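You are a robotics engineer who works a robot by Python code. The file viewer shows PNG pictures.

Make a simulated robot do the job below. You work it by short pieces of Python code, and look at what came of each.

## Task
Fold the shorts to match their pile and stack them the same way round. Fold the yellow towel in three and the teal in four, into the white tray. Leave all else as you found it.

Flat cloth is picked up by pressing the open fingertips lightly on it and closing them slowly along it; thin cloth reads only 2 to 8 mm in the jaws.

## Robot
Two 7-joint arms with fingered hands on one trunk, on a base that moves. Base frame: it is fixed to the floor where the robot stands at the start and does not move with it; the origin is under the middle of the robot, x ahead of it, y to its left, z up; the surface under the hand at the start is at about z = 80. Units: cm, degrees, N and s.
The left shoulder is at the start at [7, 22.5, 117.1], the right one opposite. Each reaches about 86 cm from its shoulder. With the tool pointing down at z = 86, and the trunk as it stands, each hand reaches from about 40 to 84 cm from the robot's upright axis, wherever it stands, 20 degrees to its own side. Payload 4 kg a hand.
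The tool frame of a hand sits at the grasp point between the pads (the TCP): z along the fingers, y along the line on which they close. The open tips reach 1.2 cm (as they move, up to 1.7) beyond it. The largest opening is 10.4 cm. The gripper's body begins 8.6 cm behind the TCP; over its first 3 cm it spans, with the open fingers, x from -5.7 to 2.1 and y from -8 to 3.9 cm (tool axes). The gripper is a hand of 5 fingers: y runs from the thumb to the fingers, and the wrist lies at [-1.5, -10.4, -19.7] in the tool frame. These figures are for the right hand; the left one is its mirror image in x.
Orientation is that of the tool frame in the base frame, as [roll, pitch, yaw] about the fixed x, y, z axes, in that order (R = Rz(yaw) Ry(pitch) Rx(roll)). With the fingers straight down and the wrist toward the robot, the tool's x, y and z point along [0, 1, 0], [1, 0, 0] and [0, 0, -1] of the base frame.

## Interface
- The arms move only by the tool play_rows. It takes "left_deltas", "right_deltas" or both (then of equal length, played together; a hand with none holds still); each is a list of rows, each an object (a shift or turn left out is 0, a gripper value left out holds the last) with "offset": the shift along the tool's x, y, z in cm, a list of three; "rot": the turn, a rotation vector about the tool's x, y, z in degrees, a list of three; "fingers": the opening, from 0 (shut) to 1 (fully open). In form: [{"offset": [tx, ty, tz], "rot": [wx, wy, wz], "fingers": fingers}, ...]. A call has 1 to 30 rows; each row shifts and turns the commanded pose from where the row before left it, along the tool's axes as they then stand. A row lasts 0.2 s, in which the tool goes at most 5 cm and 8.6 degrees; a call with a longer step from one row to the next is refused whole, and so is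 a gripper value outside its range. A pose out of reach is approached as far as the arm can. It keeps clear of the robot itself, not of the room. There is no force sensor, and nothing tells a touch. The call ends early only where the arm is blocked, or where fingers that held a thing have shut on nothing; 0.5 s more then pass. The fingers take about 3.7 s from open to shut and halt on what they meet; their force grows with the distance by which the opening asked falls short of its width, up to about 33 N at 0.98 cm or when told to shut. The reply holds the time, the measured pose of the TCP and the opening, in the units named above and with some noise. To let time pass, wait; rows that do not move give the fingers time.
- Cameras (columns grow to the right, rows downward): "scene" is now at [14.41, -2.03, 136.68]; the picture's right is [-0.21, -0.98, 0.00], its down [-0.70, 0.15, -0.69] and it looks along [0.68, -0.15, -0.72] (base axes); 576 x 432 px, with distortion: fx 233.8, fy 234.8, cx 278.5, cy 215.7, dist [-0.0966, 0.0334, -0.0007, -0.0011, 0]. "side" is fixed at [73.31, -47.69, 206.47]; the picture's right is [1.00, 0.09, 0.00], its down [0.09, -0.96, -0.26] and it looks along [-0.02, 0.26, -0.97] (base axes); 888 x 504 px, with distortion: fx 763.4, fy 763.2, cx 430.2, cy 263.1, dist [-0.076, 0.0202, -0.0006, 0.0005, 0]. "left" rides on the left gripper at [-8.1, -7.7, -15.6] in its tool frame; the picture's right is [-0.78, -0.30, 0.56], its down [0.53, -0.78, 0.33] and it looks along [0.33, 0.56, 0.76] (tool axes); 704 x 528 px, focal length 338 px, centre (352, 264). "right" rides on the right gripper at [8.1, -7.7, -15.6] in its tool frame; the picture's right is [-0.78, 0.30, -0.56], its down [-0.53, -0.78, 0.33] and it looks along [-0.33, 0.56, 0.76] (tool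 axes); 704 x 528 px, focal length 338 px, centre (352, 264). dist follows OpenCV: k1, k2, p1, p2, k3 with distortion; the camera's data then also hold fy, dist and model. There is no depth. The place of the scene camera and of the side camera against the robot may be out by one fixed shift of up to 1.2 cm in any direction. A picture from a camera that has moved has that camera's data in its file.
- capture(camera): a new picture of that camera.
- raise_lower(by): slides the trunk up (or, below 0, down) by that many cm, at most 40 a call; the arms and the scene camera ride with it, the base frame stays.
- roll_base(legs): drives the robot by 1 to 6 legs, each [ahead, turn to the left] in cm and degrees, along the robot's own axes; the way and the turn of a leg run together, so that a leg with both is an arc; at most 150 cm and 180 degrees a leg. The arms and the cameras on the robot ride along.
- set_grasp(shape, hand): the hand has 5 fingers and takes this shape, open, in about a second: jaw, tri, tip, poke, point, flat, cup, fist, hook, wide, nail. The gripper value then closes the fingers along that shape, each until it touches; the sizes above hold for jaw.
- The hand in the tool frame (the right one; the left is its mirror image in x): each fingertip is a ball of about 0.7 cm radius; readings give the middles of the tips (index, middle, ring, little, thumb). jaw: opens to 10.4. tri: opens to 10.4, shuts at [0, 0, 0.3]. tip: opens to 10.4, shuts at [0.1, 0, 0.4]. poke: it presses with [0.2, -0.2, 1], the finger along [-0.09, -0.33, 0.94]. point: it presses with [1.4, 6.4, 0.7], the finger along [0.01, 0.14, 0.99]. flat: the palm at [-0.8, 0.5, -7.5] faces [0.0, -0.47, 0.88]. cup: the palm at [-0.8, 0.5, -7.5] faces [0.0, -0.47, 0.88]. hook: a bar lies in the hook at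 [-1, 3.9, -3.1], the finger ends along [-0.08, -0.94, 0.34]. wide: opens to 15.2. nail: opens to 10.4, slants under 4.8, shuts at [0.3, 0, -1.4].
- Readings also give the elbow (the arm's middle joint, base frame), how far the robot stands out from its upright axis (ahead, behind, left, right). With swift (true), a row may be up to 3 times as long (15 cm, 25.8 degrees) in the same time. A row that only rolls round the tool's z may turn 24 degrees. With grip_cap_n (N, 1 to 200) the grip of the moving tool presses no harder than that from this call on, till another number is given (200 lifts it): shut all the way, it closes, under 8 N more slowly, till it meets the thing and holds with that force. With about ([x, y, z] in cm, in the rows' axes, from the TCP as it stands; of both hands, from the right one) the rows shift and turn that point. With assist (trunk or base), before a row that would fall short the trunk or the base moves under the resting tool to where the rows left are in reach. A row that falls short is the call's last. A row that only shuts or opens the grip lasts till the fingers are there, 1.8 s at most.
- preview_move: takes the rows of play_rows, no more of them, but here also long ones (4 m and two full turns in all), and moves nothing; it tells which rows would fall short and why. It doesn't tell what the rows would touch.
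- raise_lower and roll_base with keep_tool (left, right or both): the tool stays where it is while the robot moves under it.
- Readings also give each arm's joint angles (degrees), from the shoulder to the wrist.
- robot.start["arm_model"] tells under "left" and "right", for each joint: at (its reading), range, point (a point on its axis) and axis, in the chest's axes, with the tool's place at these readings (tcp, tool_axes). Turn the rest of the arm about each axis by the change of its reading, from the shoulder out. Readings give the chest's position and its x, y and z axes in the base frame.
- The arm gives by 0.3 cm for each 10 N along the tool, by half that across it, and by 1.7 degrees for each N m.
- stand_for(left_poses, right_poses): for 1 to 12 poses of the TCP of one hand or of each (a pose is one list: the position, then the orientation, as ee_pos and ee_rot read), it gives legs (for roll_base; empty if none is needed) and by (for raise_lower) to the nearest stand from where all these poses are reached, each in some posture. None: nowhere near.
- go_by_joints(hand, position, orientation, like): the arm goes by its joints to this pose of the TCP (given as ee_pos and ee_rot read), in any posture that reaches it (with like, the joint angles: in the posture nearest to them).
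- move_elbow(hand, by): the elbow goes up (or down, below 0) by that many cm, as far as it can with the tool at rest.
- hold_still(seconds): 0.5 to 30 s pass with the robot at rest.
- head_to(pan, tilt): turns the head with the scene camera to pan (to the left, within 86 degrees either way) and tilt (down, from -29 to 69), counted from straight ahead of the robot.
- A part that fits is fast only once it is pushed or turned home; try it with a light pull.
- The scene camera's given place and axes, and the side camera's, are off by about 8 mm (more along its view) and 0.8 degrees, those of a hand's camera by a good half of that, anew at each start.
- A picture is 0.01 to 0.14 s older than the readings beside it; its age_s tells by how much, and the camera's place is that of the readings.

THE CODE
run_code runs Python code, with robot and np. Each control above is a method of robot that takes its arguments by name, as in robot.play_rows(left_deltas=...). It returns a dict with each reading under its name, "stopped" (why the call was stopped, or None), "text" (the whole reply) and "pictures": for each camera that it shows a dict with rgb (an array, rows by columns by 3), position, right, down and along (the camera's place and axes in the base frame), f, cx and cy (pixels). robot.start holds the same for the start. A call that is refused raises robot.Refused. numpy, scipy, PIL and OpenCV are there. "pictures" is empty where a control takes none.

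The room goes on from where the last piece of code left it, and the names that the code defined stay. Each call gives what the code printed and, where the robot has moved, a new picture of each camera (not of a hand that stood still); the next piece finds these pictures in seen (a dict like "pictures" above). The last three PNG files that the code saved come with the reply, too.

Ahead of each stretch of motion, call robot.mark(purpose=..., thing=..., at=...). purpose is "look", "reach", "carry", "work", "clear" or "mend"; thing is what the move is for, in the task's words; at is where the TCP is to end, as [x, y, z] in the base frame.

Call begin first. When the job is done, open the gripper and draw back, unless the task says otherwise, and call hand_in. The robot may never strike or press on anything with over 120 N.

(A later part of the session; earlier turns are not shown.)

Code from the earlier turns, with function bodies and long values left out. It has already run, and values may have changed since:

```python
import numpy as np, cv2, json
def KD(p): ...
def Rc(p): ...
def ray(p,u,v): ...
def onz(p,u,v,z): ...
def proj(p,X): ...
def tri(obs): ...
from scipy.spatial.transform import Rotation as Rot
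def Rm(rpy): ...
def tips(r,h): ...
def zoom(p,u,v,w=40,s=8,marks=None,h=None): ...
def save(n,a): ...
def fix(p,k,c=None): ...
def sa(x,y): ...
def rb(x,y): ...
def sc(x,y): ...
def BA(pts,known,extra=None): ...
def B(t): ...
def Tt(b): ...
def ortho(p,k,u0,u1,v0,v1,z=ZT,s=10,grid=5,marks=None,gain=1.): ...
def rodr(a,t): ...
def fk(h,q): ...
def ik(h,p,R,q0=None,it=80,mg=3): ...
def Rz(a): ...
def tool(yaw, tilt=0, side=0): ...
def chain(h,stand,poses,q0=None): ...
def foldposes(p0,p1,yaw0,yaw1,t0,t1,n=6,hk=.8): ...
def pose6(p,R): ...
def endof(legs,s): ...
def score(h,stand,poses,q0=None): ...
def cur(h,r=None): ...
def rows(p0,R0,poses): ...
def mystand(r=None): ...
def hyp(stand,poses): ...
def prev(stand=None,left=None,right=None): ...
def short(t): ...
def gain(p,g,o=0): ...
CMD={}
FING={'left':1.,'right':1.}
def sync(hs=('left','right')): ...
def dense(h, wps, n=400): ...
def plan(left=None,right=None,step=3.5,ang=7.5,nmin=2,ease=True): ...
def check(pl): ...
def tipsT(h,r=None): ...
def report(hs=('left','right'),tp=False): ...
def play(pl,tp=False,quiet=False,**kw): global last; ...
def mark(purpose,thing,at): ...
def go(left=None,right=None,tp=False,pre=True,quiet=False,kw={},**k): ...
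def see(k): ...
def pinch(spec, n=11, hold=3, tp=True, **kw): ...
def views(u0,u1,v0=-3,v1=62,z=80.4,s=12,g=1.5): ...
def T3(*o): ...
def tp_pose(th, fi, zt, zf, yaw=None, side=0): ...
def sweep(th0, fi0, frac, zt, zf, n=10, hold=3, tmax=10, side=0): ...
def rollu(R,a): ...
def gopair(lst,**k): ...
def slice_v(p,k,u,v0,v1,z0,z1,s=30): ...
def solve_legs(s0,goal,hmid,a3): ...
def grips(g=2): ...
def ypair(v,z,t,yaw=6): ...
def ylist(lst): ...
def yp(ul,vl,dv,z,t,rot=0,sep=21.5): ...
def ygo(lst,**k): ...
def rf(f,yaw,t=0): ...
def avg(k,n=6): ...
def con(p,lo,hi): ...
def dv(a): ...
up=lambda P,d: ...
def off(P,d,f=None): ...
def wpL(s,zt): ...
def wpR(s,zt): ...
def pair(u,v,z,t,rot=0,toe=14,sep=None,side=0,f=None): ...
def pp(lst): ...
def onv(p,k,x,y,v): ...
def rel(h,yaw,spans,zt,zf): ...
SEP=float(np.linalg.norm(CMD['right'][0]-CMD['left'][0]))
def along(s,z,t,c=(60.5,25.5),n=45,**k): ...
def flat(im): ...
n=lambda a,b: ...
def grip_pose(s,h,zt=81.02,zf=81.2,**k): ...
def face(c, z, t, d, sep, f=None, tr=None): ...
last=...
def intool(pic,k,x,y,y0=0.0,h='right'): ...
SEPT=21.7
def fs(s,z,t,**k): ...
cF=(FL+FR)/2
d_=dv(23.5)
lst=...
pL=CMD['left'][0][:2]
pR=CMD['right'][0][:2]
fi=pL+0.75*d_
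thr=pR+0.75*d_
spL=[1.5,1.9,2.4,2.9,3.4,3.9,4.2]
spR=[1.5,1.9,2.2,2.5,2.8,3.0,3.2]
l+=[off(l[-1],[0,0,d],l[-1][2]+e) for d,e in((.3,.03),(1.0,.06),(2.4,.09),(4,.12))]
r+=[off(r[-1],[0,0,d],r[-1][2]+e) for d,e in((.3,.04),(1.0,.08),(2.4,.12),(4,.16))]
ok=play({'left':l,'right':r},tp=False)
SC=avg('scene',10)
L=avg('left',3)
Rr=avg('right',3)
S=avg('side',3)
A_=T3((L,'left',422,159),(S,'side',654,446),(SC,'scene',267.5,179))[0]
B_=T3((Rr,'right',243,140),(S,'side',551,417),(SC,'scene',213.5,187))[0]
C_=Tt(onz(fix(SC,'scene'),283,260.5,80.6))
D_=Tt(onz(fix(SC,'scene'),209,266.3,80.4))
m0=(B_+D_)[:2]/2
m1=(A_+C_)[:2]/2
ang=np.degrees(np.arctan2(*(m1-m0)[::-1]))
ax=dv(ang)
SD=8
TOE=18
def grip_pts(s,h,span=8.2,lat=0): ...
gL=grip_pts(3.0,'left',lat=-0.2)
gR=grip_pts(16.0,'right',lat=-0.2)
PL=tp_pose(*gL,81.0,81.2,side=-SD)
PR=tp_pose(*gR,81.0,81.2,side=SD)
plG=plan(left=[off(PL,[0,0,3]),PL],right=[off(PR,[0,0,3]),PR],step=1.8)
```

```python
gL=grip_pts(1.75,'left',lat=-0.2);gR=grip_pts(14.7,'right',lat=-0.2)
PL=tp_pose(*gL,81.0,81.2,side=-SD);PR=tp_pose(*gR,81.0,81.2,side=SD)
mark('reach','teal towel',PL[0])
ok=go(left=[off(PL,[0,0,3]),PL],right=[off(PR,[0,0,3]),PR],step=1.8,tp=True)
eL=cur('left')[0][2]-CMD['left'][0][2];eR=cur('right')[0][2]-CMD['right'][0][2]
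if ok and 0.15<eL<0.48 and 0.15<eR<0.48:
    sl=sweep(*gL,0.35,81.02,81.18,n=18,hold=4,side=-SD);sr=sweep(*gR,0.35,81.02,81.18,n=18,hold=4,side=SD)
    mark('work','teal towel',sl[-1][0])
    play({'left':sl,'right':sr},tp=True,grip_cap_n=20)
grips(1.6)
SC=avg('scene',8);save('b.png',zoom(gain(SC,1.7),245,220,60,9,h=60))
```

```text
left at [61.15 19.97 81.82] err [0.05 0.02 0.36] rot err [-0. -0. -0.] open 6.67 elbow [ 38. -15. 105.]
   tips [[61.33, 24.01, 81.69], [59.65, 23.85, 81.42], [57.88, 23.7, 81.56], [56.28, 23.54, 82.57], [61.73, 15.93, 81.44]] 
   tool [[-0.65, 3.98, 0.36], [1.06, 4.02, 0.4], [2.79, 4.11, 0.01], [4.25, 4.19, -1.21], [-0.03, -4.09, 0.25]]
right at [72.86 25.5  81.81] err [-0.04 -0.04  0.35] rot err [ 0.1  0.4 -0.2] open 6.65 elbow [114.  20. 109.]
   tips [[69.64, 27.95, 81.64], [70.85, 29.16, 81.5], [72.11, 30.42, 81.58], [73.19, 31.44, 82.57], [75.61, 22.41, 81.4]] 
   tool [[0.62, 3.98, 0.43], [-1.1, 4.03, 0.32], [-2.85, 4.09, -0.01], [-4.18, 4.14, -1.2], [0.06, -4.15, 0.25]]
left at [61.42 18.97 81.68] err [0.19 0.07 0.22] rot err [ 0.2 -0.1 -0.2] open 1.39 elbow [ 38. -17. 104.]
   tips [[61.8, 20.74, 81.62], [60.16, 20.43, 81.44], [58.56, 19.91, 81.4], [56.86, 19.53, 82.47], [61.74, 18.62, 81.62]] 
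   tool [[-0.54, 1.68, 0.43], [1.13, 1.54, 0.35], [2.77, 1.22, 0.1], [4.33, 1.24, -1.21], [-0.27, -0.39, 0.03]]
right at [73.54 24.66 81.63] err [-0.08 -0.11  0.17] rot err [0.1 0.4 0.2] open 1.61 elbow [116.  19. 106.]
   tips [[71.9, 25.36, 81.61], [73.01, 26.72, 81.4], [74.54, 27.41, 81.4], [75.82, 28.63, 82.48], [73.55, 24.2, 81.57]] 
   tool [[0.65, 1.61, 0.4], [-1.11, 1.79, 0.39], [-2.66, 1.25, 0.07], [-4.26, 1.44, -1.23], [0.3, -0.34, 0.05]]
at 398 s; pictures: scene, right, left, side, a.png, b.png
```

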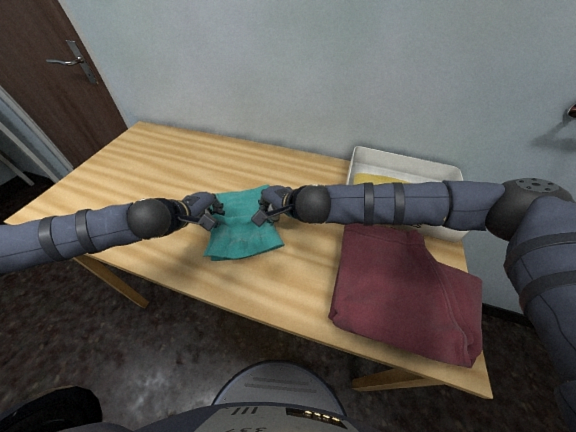

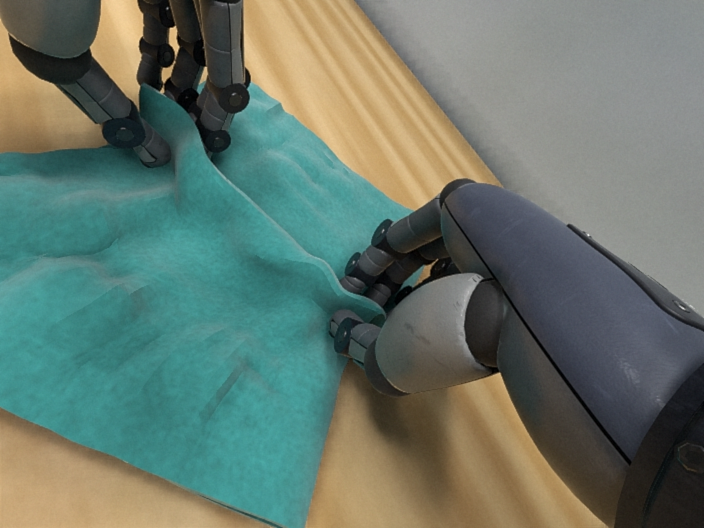

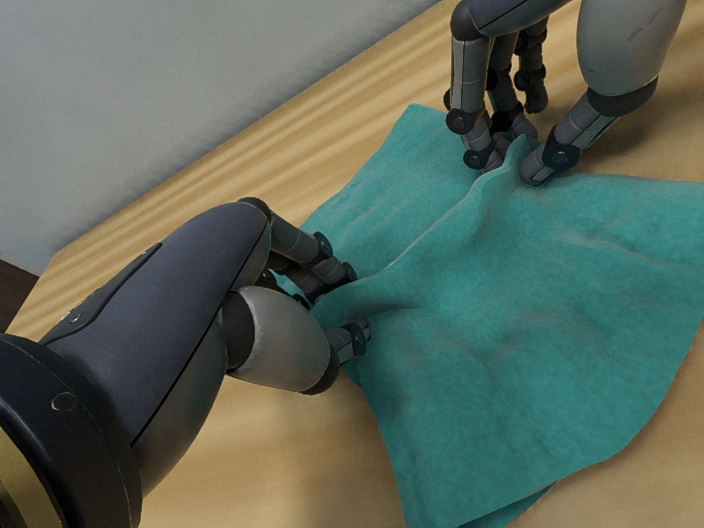

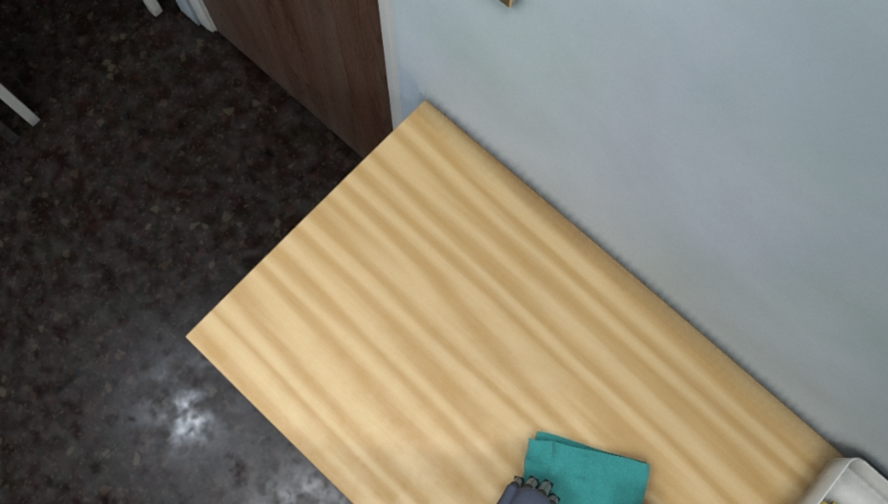

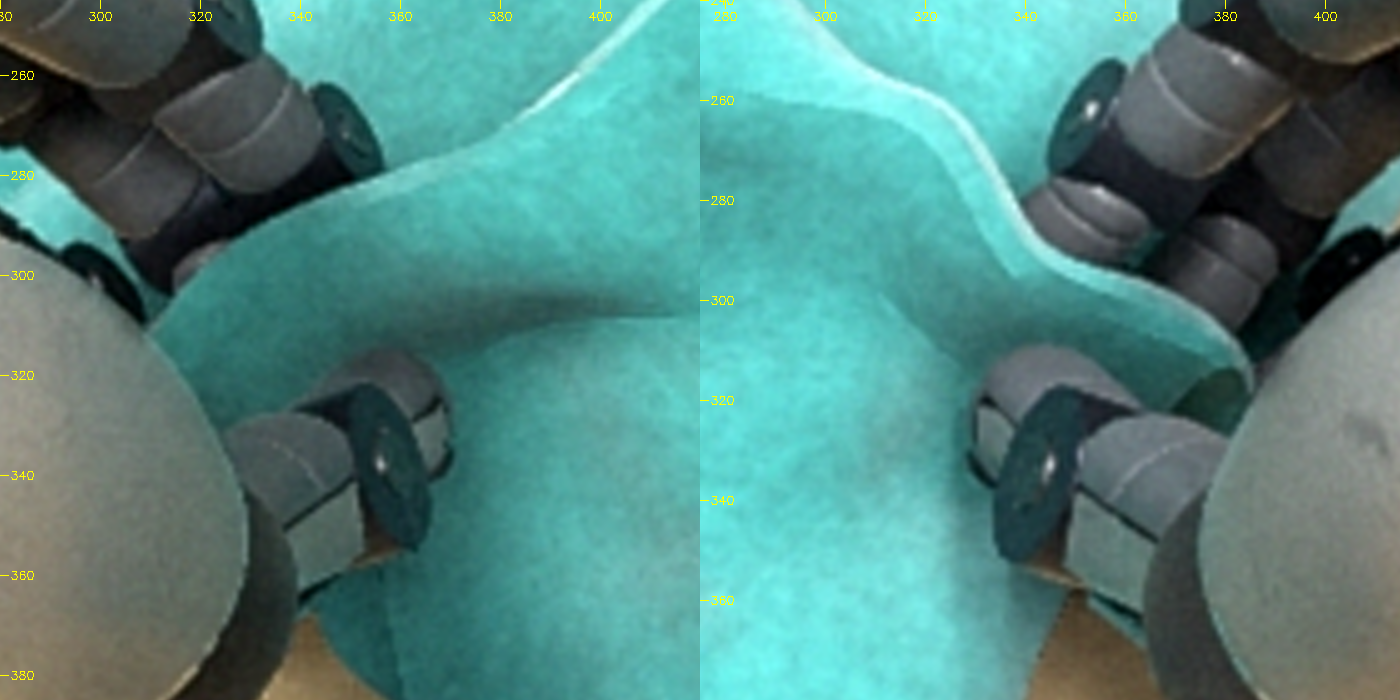

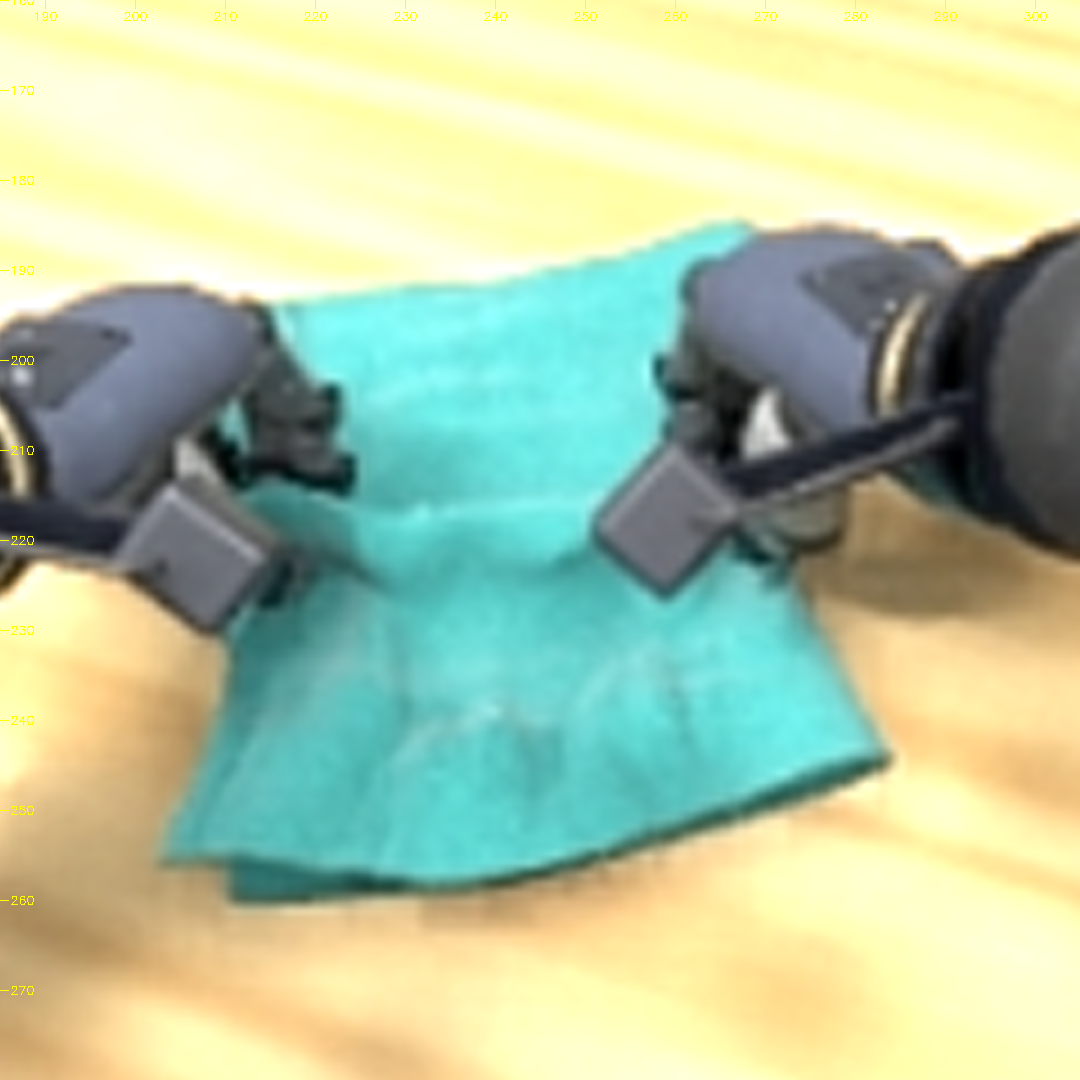

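```python
print(SEP, FING, mystand())
print(cur('left'),cur('right'))
```

```text
21.726538881413955 {'left': 0.0, 'right': 0.0} (np.float64(92.59244281345076), np.float64(-25.184265493428065), np.float64(103.71735248588044), np.float64(112.3))
(array([61.42158889, 18.96885518, 81.68      ]), array([[-0.98528156, -0.12233489,  0.11939191],
       [-0.09925272,  0.9780716 ,  0.18309792],
       [-0.1391731 ,  0.16855303, -0.97581798]])) (array([73.53614308, 24.65505573, 81.63      ]), array([[-0.70063492, -0.678469  , -0.22088577],
       [-0.69946948,  0.71423019,  0.0248531 ],
       [ 0.14090123,  0.1719158 , -0.97498297]]))
at 398 s; pictures: none, as the robot has not moved
```

```python
print(CMD)
views(40,130,-5,62,s=8,g=1.3)
P0=(CMD['left'],CMD['right'])
c=(P0[0][0]+P0[1][0])/2; d=P0[1][0]-P0[0][0]
print(c,np.linalg.norm(d[:2]),np.degrees(np.arctan2(d[1],d[0])))
for h,P in zip(('left','right'),P0):
    R=P[1]
    best=None
    for t in np.arange(0,14,.5):
        Q=pair(c[0],c[1],c[2],t,rot=25.35,toe=18,sep=13.7,side=8)[0 if h=='left' else 1][1]
        e=np.degrees(Rot.from_matrix(R@Q.T).magnitude())
        if best is None or e<best[0]: best=(e,t)
    print(h,best)
print(last['text'][:1500])
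```

```text
{'left': (array([61.23256781, 18.90054627, 81.45644965]), array([[-0.98507959, -0.12618273,  0.11703046],
       [-0.10383177,  0.97806576,  0.18057222],
       [-0.13724858,  0.16572653, -0.97657439]])), 'right': (array([73.61756498, 24.76847129, 81.45644965]), array([[-0.70424896, -0.6769766 , -0.21385995],
       [-0.69656028,  0.71710348,  0.02379866],
       [ 0.13724858,  0.16572653, -0.97657439]]))}
[67.4250664  21.83450878 81.45644965] 13.704769204399694 25.351266814356528
left (np.float64(0.03946320135463584), np.float64(9.5))
right (np.float64(0.03946320135465), np.float64(9.5))
time: 397.6
left_ee_pos: [90.64, -53.45, 81.68]
left_ee_rot: [170.2, 8.0, 148.4]
left_opening: 1.39
left_shape: jaw
left_fingertips: [[-0.54, 1.68, 0.43], [1.13, 1.54, 0.35], [2.77, 1.22, 0.1], [4.33, 1.24, -1.21], [-0.27, -0.39, 0.03]]
left_joint angles: [58.8, 64.5, -81.4, 124.8, 26.3, -52.5, 73.8]
left_elbow: [49.9, -67.7, 104.3]
right_ee_pos: [103.72, -56.28, 81.63]
right_ee_rot: [170.0, -8.1, -172.4]
right_opening: 1.61
right_shape: jaw
right_fingertips: [[0.65, 1.61, 0.4], [-1.11, 1.79, 0.39], [-2.66, 1.25, 0.07], [-4.26, 1.44, -1.23], [0.3, -0.34, 0.05]]
right_joint angles: [80.0, 22.6, -102.3, 103.1, 33.1, -47.9, 77.1]
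right_elbow: [134.3, -86.3, 106.5]
left joints allow a turn about the tool's z of: [30.0, -110.0]
right joints allow a turn about the tool's z of: [140.0, -40.0]
trunk travel left (down, up): [-61.8, 32.2]
robot x, y, heading: [88.37, -107.49, 66.2]
stands out: [59.0, 27.0, 58.0, 40.0]
chest position: [88.63, -107.46, 112.3]
chest axes: [[0.4009, 0.9161, 0.0004], [-0.9161, 0.4009, 0.0], [-0.0001, -0.0003, 1.0]]
head pan, tilt: [5.0, 50.0]
at 398 s; pictures: a.png
```

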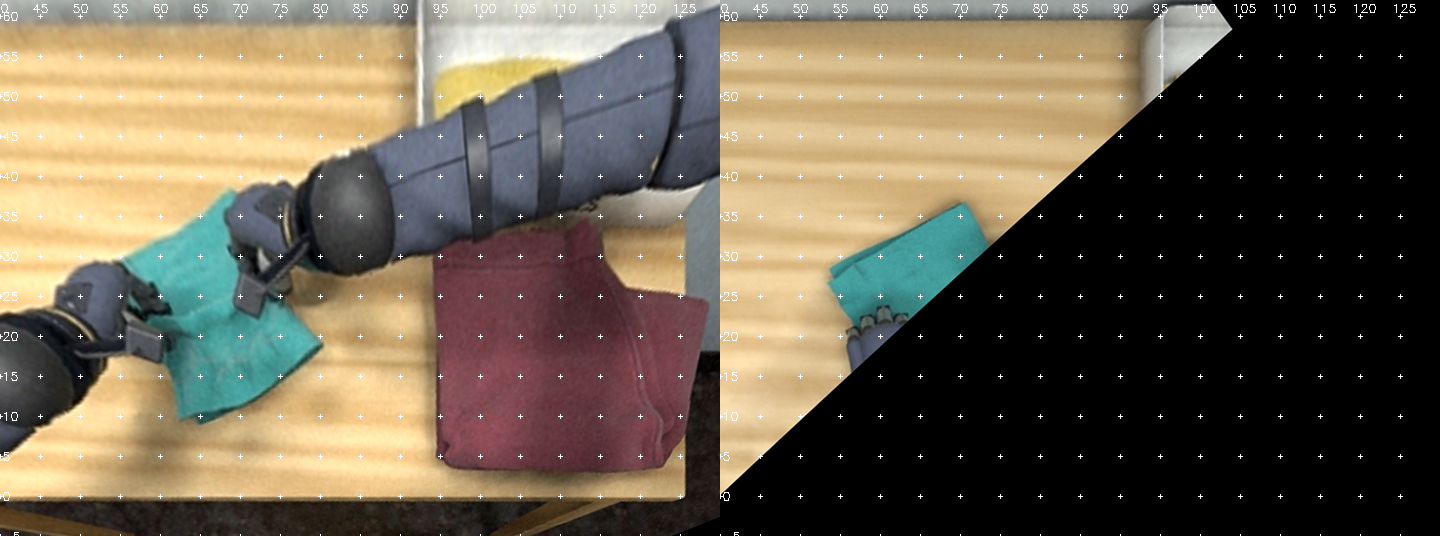

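```python
C0=np.array([67.425,21.835,81.456]);ROT=25.35
def tpair(u,v,z,t=9.5,rot=ROT,f=None,sep=13.7): return pair(u,v,z,t,rot=rot,toe=18,sep=sep,side=8,f=f)
mark('work','teal towel',[73.6,24.8,88.0])
lst=[tpair(C0[0],C0[1],C0[2]+dz) for dz in (0.15,0.3,0.45,0.7,1.3,2.3,3.5,4.7,5.7,6.3,6.5)]
pl=pp(lst)
print(check(pl))
play(pl,tp=True)
grips(1.6)
save('b.png',np.hstack([gain(see('left'),1.4),gain(see('right'),1.4)]))
```

```text
every row is in reach
left at [61.24 18.91 87.98] err [0.01 0.01 0.02] rot err [-0.1 -0.1 -0.1] open 1.03 elbow [ 37. -17. 107.]
   tips [[61.73, 20.45, 87.95], [59.97, 20.19, 87.69], [58.51, 19.47, 87.72], [56.79, 19.24, 88.76], [61.56, 18.56, 87.92]] 
   tool [[-0.63, 1.44, 0.36], [1.16, 1.37, 0.36], [2.67, 0.85, 0.03], [4.24, 1.01, -1.23], [-0.27, -0.39, 0.03]]
right at [73.62 24.74 87.95] err [ 0.   -0.02 -0.01] rot err [-0.   0.2  0.2] open 1.54 elbow [117.  20. 111.]
   tips [[71.98, 25.45, 87.92], [73.16, 26.76, 87.84], [74.62, 27.5, 87.72], [76.02, 28.63, 88.75], [73.63, 24.29, 87.89]] 
   tool [[0.65, 1.61, 0.4], [-1.1, 1.73, 0.25], [-2.66, 1.25, 0.07], [-4.29, 1.28, -1.21], [0.3, -0.34, 0.05]]
Traceback (most recent call last):
  File "code139", line 9, in <module>
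    save('b.png',np.hstack([gain(see('left'),1.4),gain(see('right'),1.4)]))
    ~~~~^^^^^^^^^^^^^^^^^^^^^^^^^^^^^^^^^^^^^^^^^^^^^^^^^^^^^^^^^^^^^^^^^^^
  File "code3", line 20, in save
    def save(n,a): Image.fromarray(a).save(n)
                   ~~~~~~~~~~~~~~~^^^
TypeError: Cannot handle this data type: (1, 1), |O
at 400 s; pictures: scene, right, left, side, a.png
```

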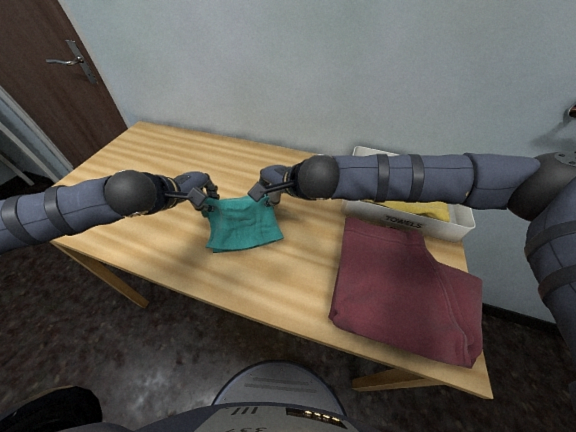

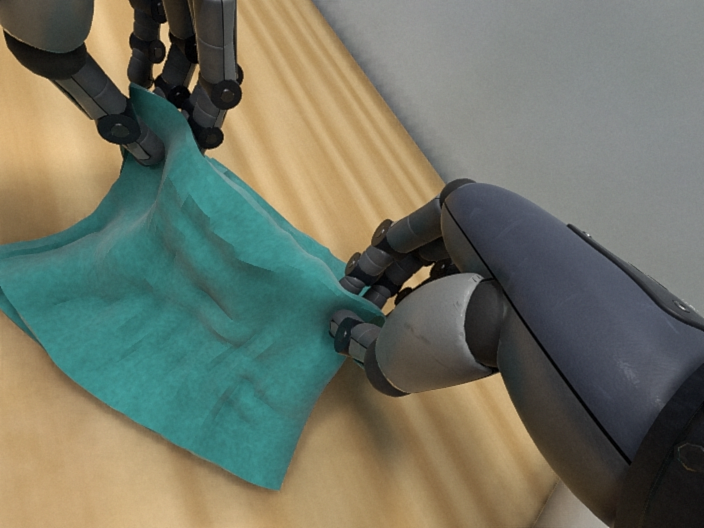

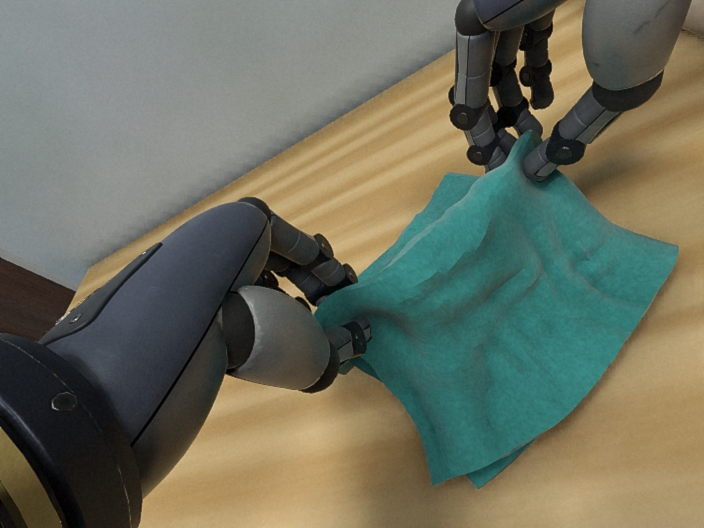

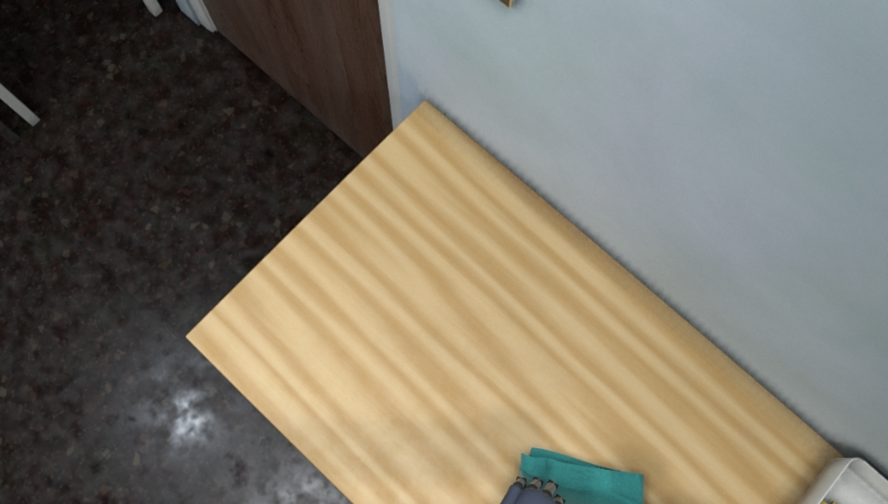

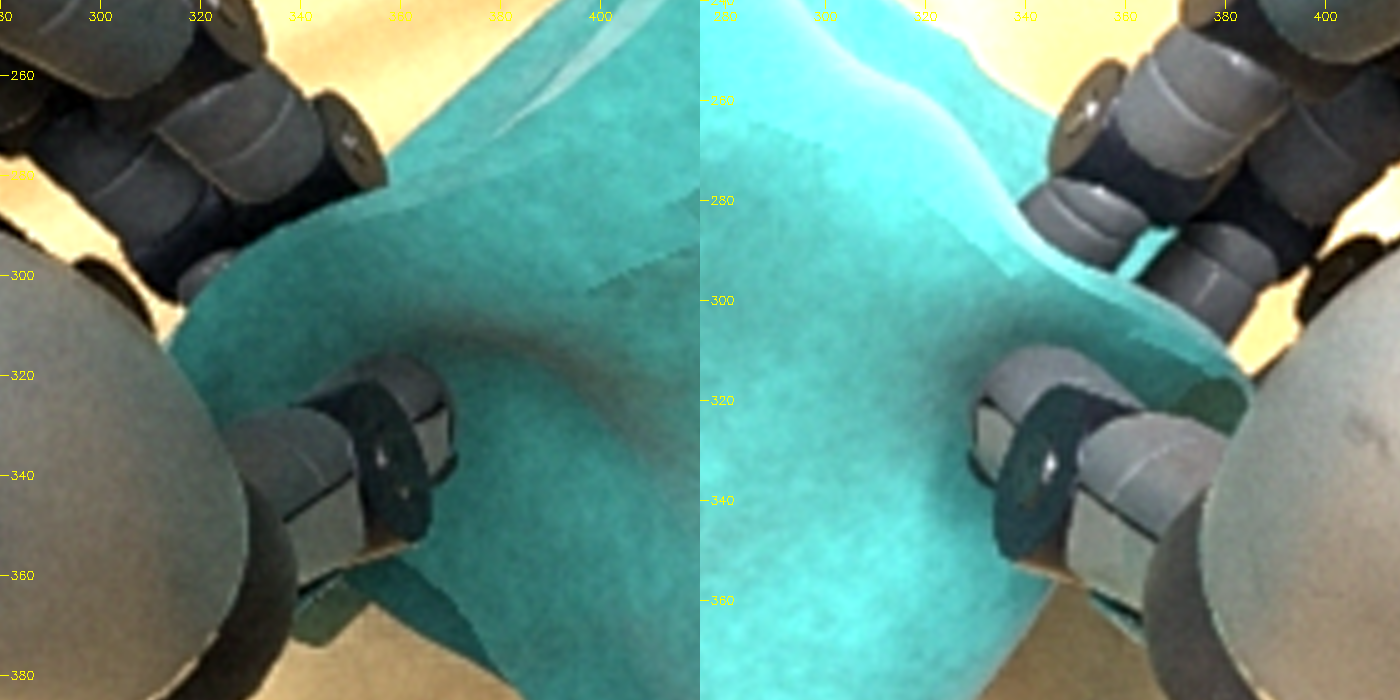

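```python
pr=avg('right',4);pl_=avg('left',4)
save('a.png',zoom(gain(pr,1.5),130,190,130,4))
save('b.png',zoom(gain(pl_,1.5),400,390,130,4))
views(45,90,0,45,s=14,g=1.3) if False else None
save('c.png',zoom(gain(see('scene'),1.4),240,215,60,8))
```

```text
at 400 s; pictures: a.png, b.png, c.png
```

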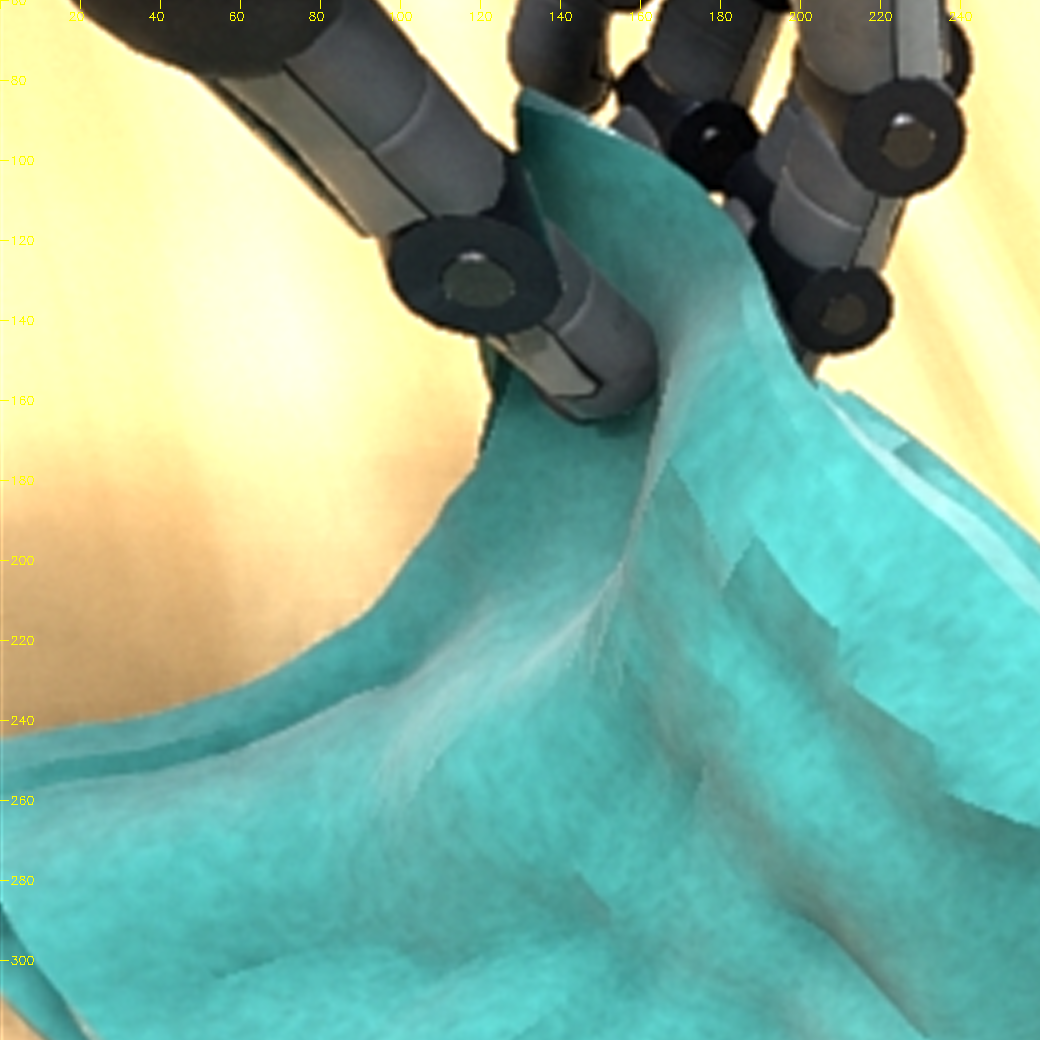

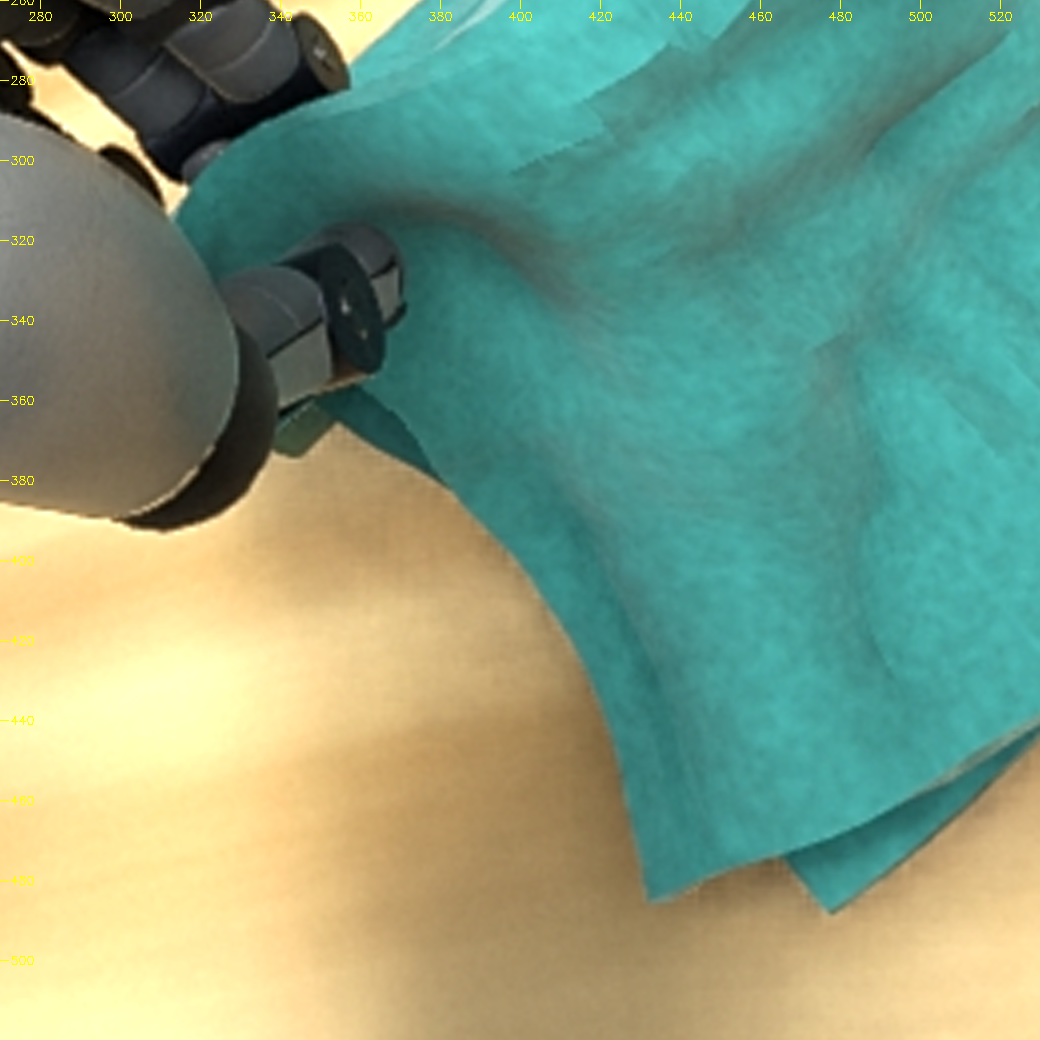

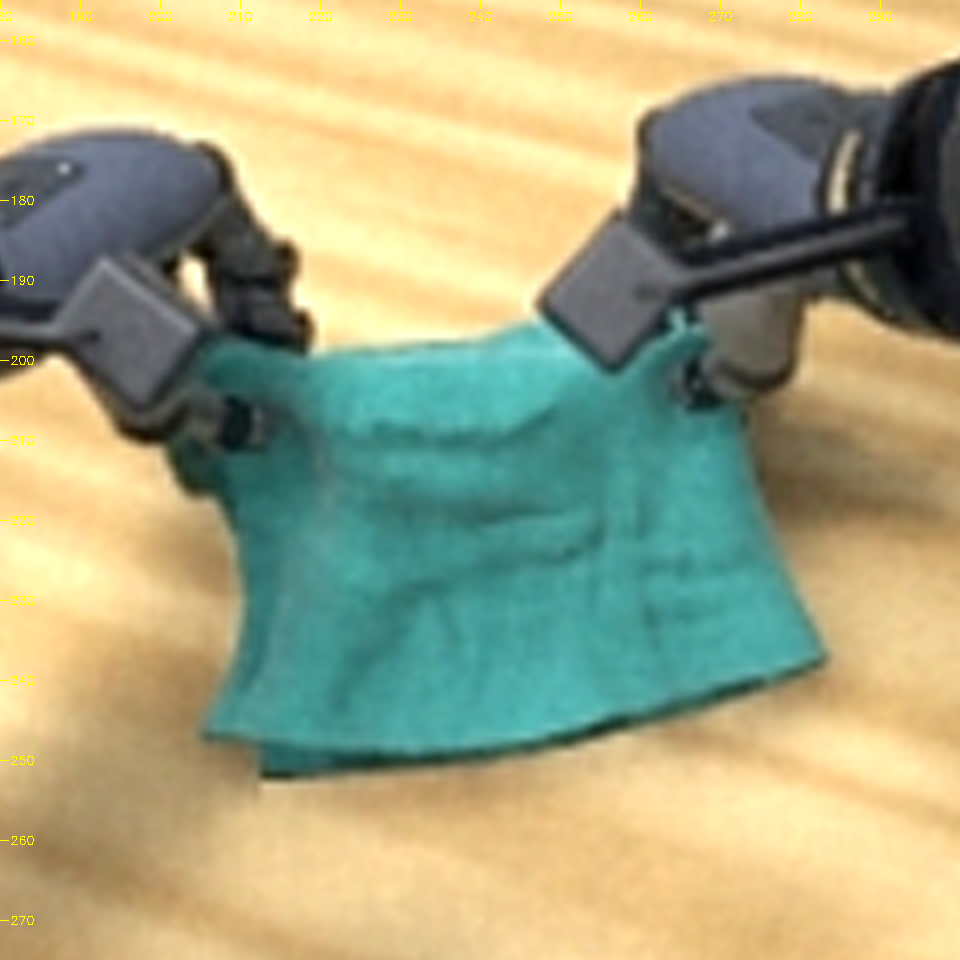

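```python
up=[tpair(C0[0],C0[1],102.,t=9.5)]
print(check(plan(**pp(up),step=2.5)))
lay=[tpair(92.1,28.1,102,rot=-2.35),tpair(102,42,101,rot=0,t=9.5),tpair(108.5,52.5,97,rot=0,t=9.5),tpair(108.5,52,93,rot=0,t=8),tpair(108.5,47,88,rot=0,t=6),tpair(108.5,41.5,83.8,rot=0,t=4),tpair(108.5,40,95,rot=0,t=4)]
for hd in (80,76,72,68):
  for cz in (112.3,118):
    print(hd,cz,short(prev((92.6,-25.2,hd,cz),**pp(lay))))
# extents of the hands at far pose
for P,h in zip(tpair(108.5,52.5,94,rot=0,t=9.5),('left','right')):
    m=-1 if h=='left' else 1
    pts=np.array([[x*m,y,z] for x in(-5.8,2.4) for y in(-4,4.5) for z in(-12.9,-4,0)])
    W=P[0]+pts@P[1].T
    print(h,W.min(0).round(1),W.max(0).round(1))
```

```text
every row is in reach
80 112.3 every row is in reach
80 118 every row is in reach
76 112.3 right hand would fall short: row 3, 4 (row 3: the arm is stretched; short by 1.4 cm and 0.0 degrees; another posture of the arm reaches the last pose;
76 118 right hand would fall short: row 3, 4 (row 3: the arm is stretched; short by 1.4 cm and 0.0 degrees; another posture of the arm reaches the last pose;
72 112.3 right hand would fall short: row 3, 4, 5 (row 3: the arm is stretched; short by 3.3 cm and 0.0 degrees; another posture of the arm reaches the last po
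72 118 right hand would fall short: row 3, 4, 5 (row 3: the arm is stretched; short by 3.3 cm and 0.0 degrees; another posture of the arm reaches the last po
68 112.3 right hand would fall short: row 3, 4, 5 (row 3: the arm is stretched; short by 5.3 cm and 0.0 degrees; another posture of the arm reaches the last po
68 118 right hand would fall short: row 3, 4, 5 (row 3: the arm is stretched; short by 5.2 cm and 0.0 degrees; another posture of the arm reaches the last po
left [92.7 46.5 92.5] [105.3  58.6 107.7]
right [111.7  46.5  92.5] [124.3  58.6 107.7]
at 400 s; pictures: scene, side
```

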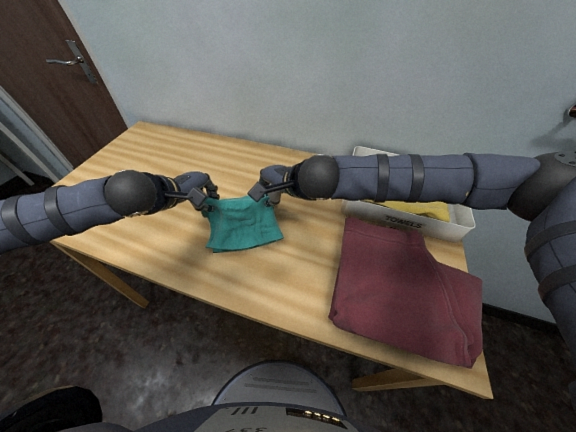

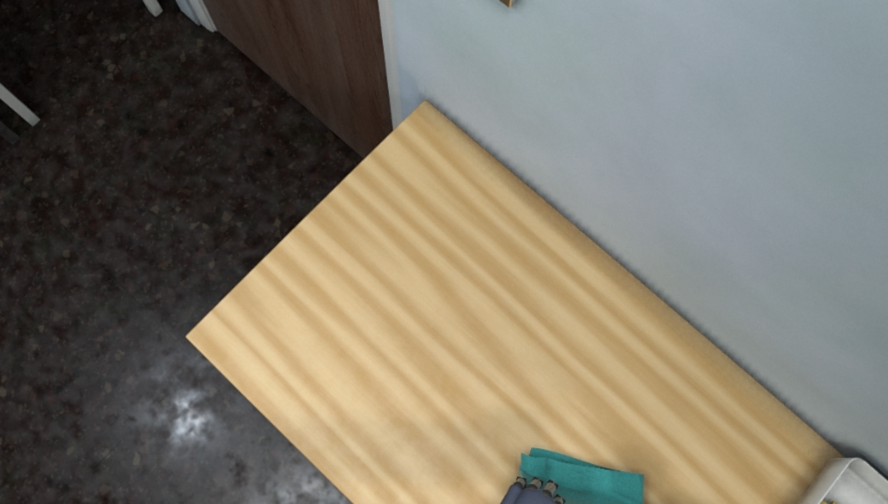

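```python
for hd in (78,82,84,86):
    print(hd,short(prev((92.6,-25.2,hd,112.3),**pp(lay))))
mark('work','teal towel',[73.6,24.8,102.0])
go(**pp(up),step=2.2,tp=True)
grips(1.5)
save('c.png',zoom(gain(see('scene'),1.4),225,200,80,6))
```

```text
78 right hand would fall short: row 3 (row 3: the arm is stretched; short by 0.4 cm and 0.0 degrees; another posture of the arm reaches the last pose; wi
82 every row is in reach
84 every row is in reach
86 every row is in reach
left at [ 61.28  18.82 102.1 ] err [ 0.05 -0.08  0.1 ] rot err [-0.1 -0.1 -0.2] open 1.03 elbow [ 37. -16. 112.]
   tips [[61.77, 20.36, 102.07], [60.01, 20.11, 101.81], [58.55, 19.39, 101.84], [56.83, 19.16, 102.88], [61.6, 18.47, 102.04]] 
   tool [[-0.63, 1.44, 0.36], [1.16, 1.37, 0.36], [2.67, 0.85, 0.03], [4.24, 1.01, -1.23], [-0.27, -0.39, 0.03]]
right at [ 73.68  24.76 102.09] err [ 0.06 -0.    0.09] rot err [-0.   0.2  0.1] open 1.54 elbow [117.  19. 119.]
   tips [[72.05, 25.47, 102.06], [73.23, 26.78, 101.98], [74.69, 27.52, 101.86], [76.09, 28.64, 102.89], [73.69, 24.31, 102.03]] 
   tool [[0.65, 1.61, 0.4], [-1.1, 1.73, 0.25], [-2.66, 1.25, 0.07], [-4.29, 1.28, -1.21], [0.3, -0.34, 0.05]]
at 404 s; pictures: scene, right, left, side, a.png, c.png
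```

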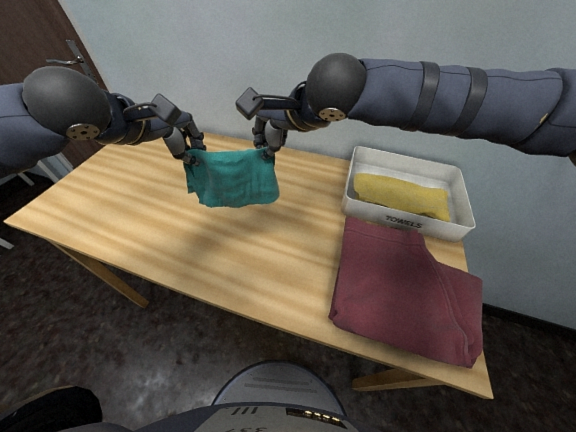

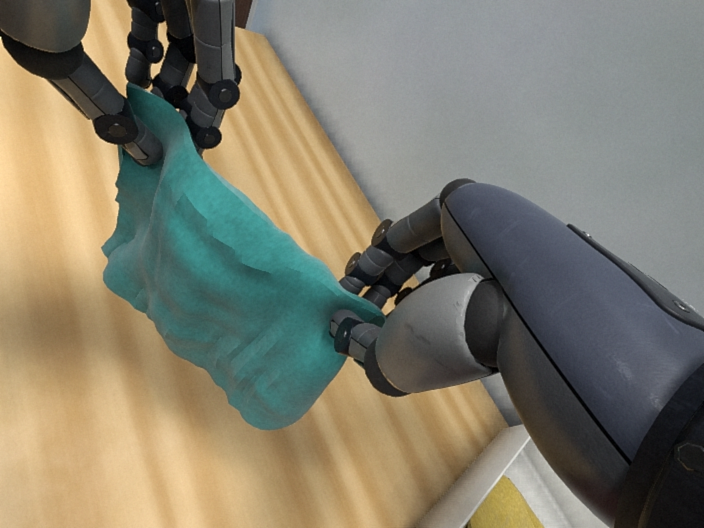

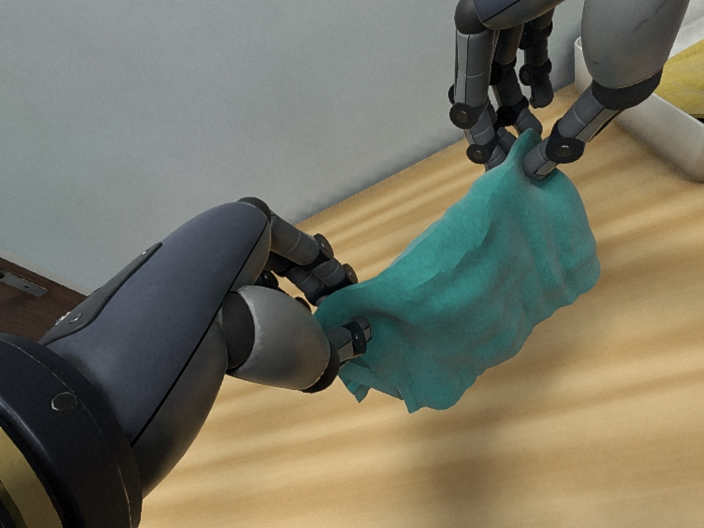

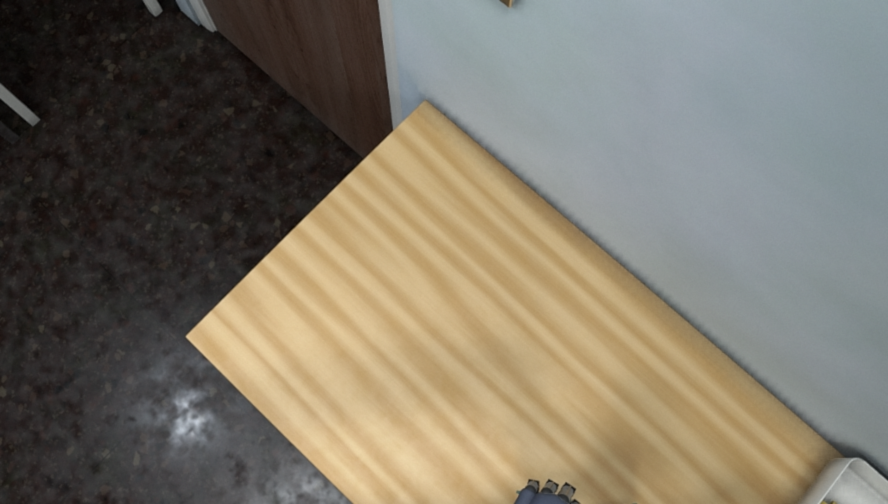

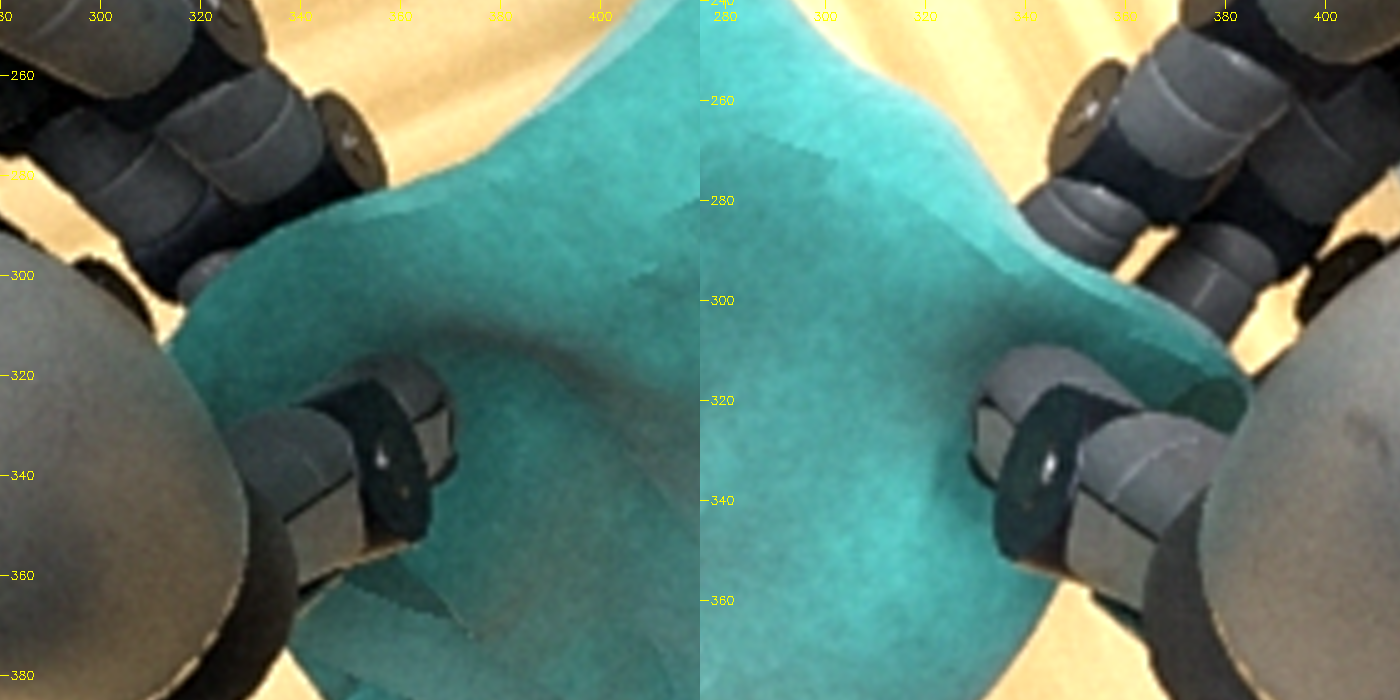

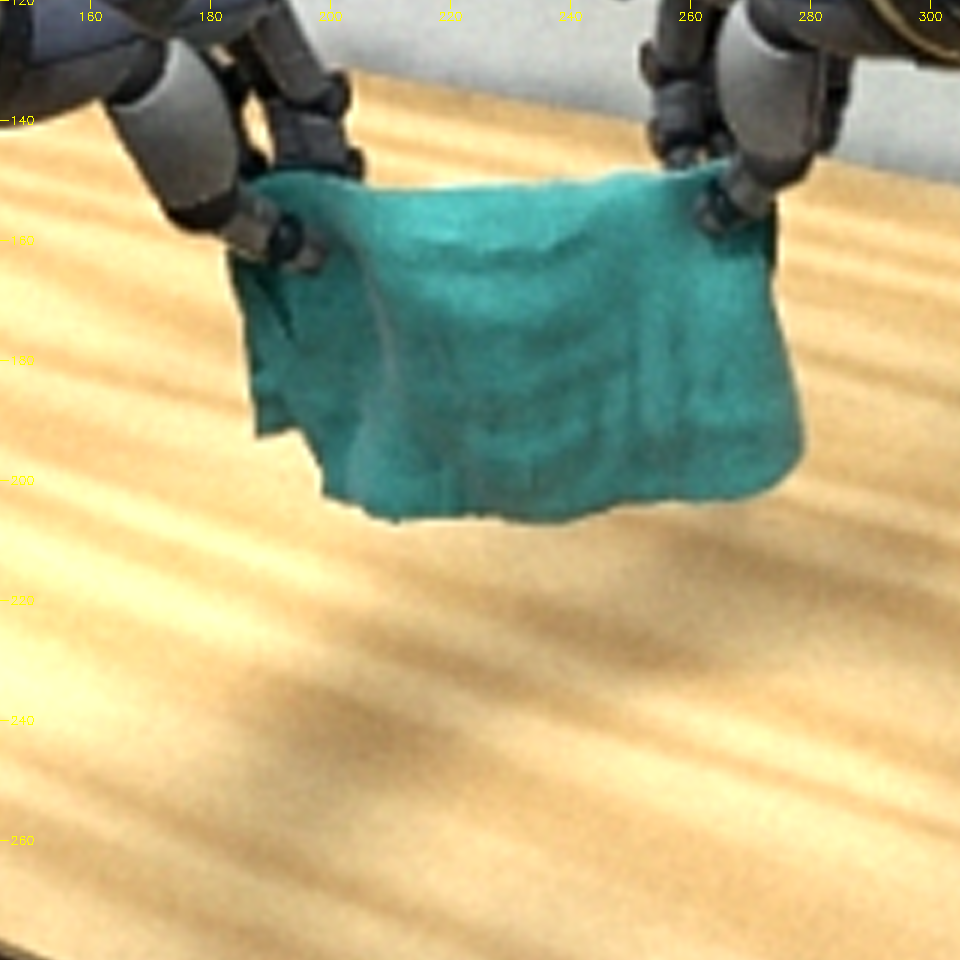

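```python
pr=avg('right',4);pl_=avg('left',4);ps=avg('scene',4)
save('a.png',zoom(gain(pr,1.6),215,300,140,4))
save('b.png',zoom(gain(pl_,1.6),470,300,150,4))
save('c.png',zoom(gain(ps,1.4),232,180,56,9,h=40))
```

```text
at 404 s; pictures: a.png, b.png, c.png
```

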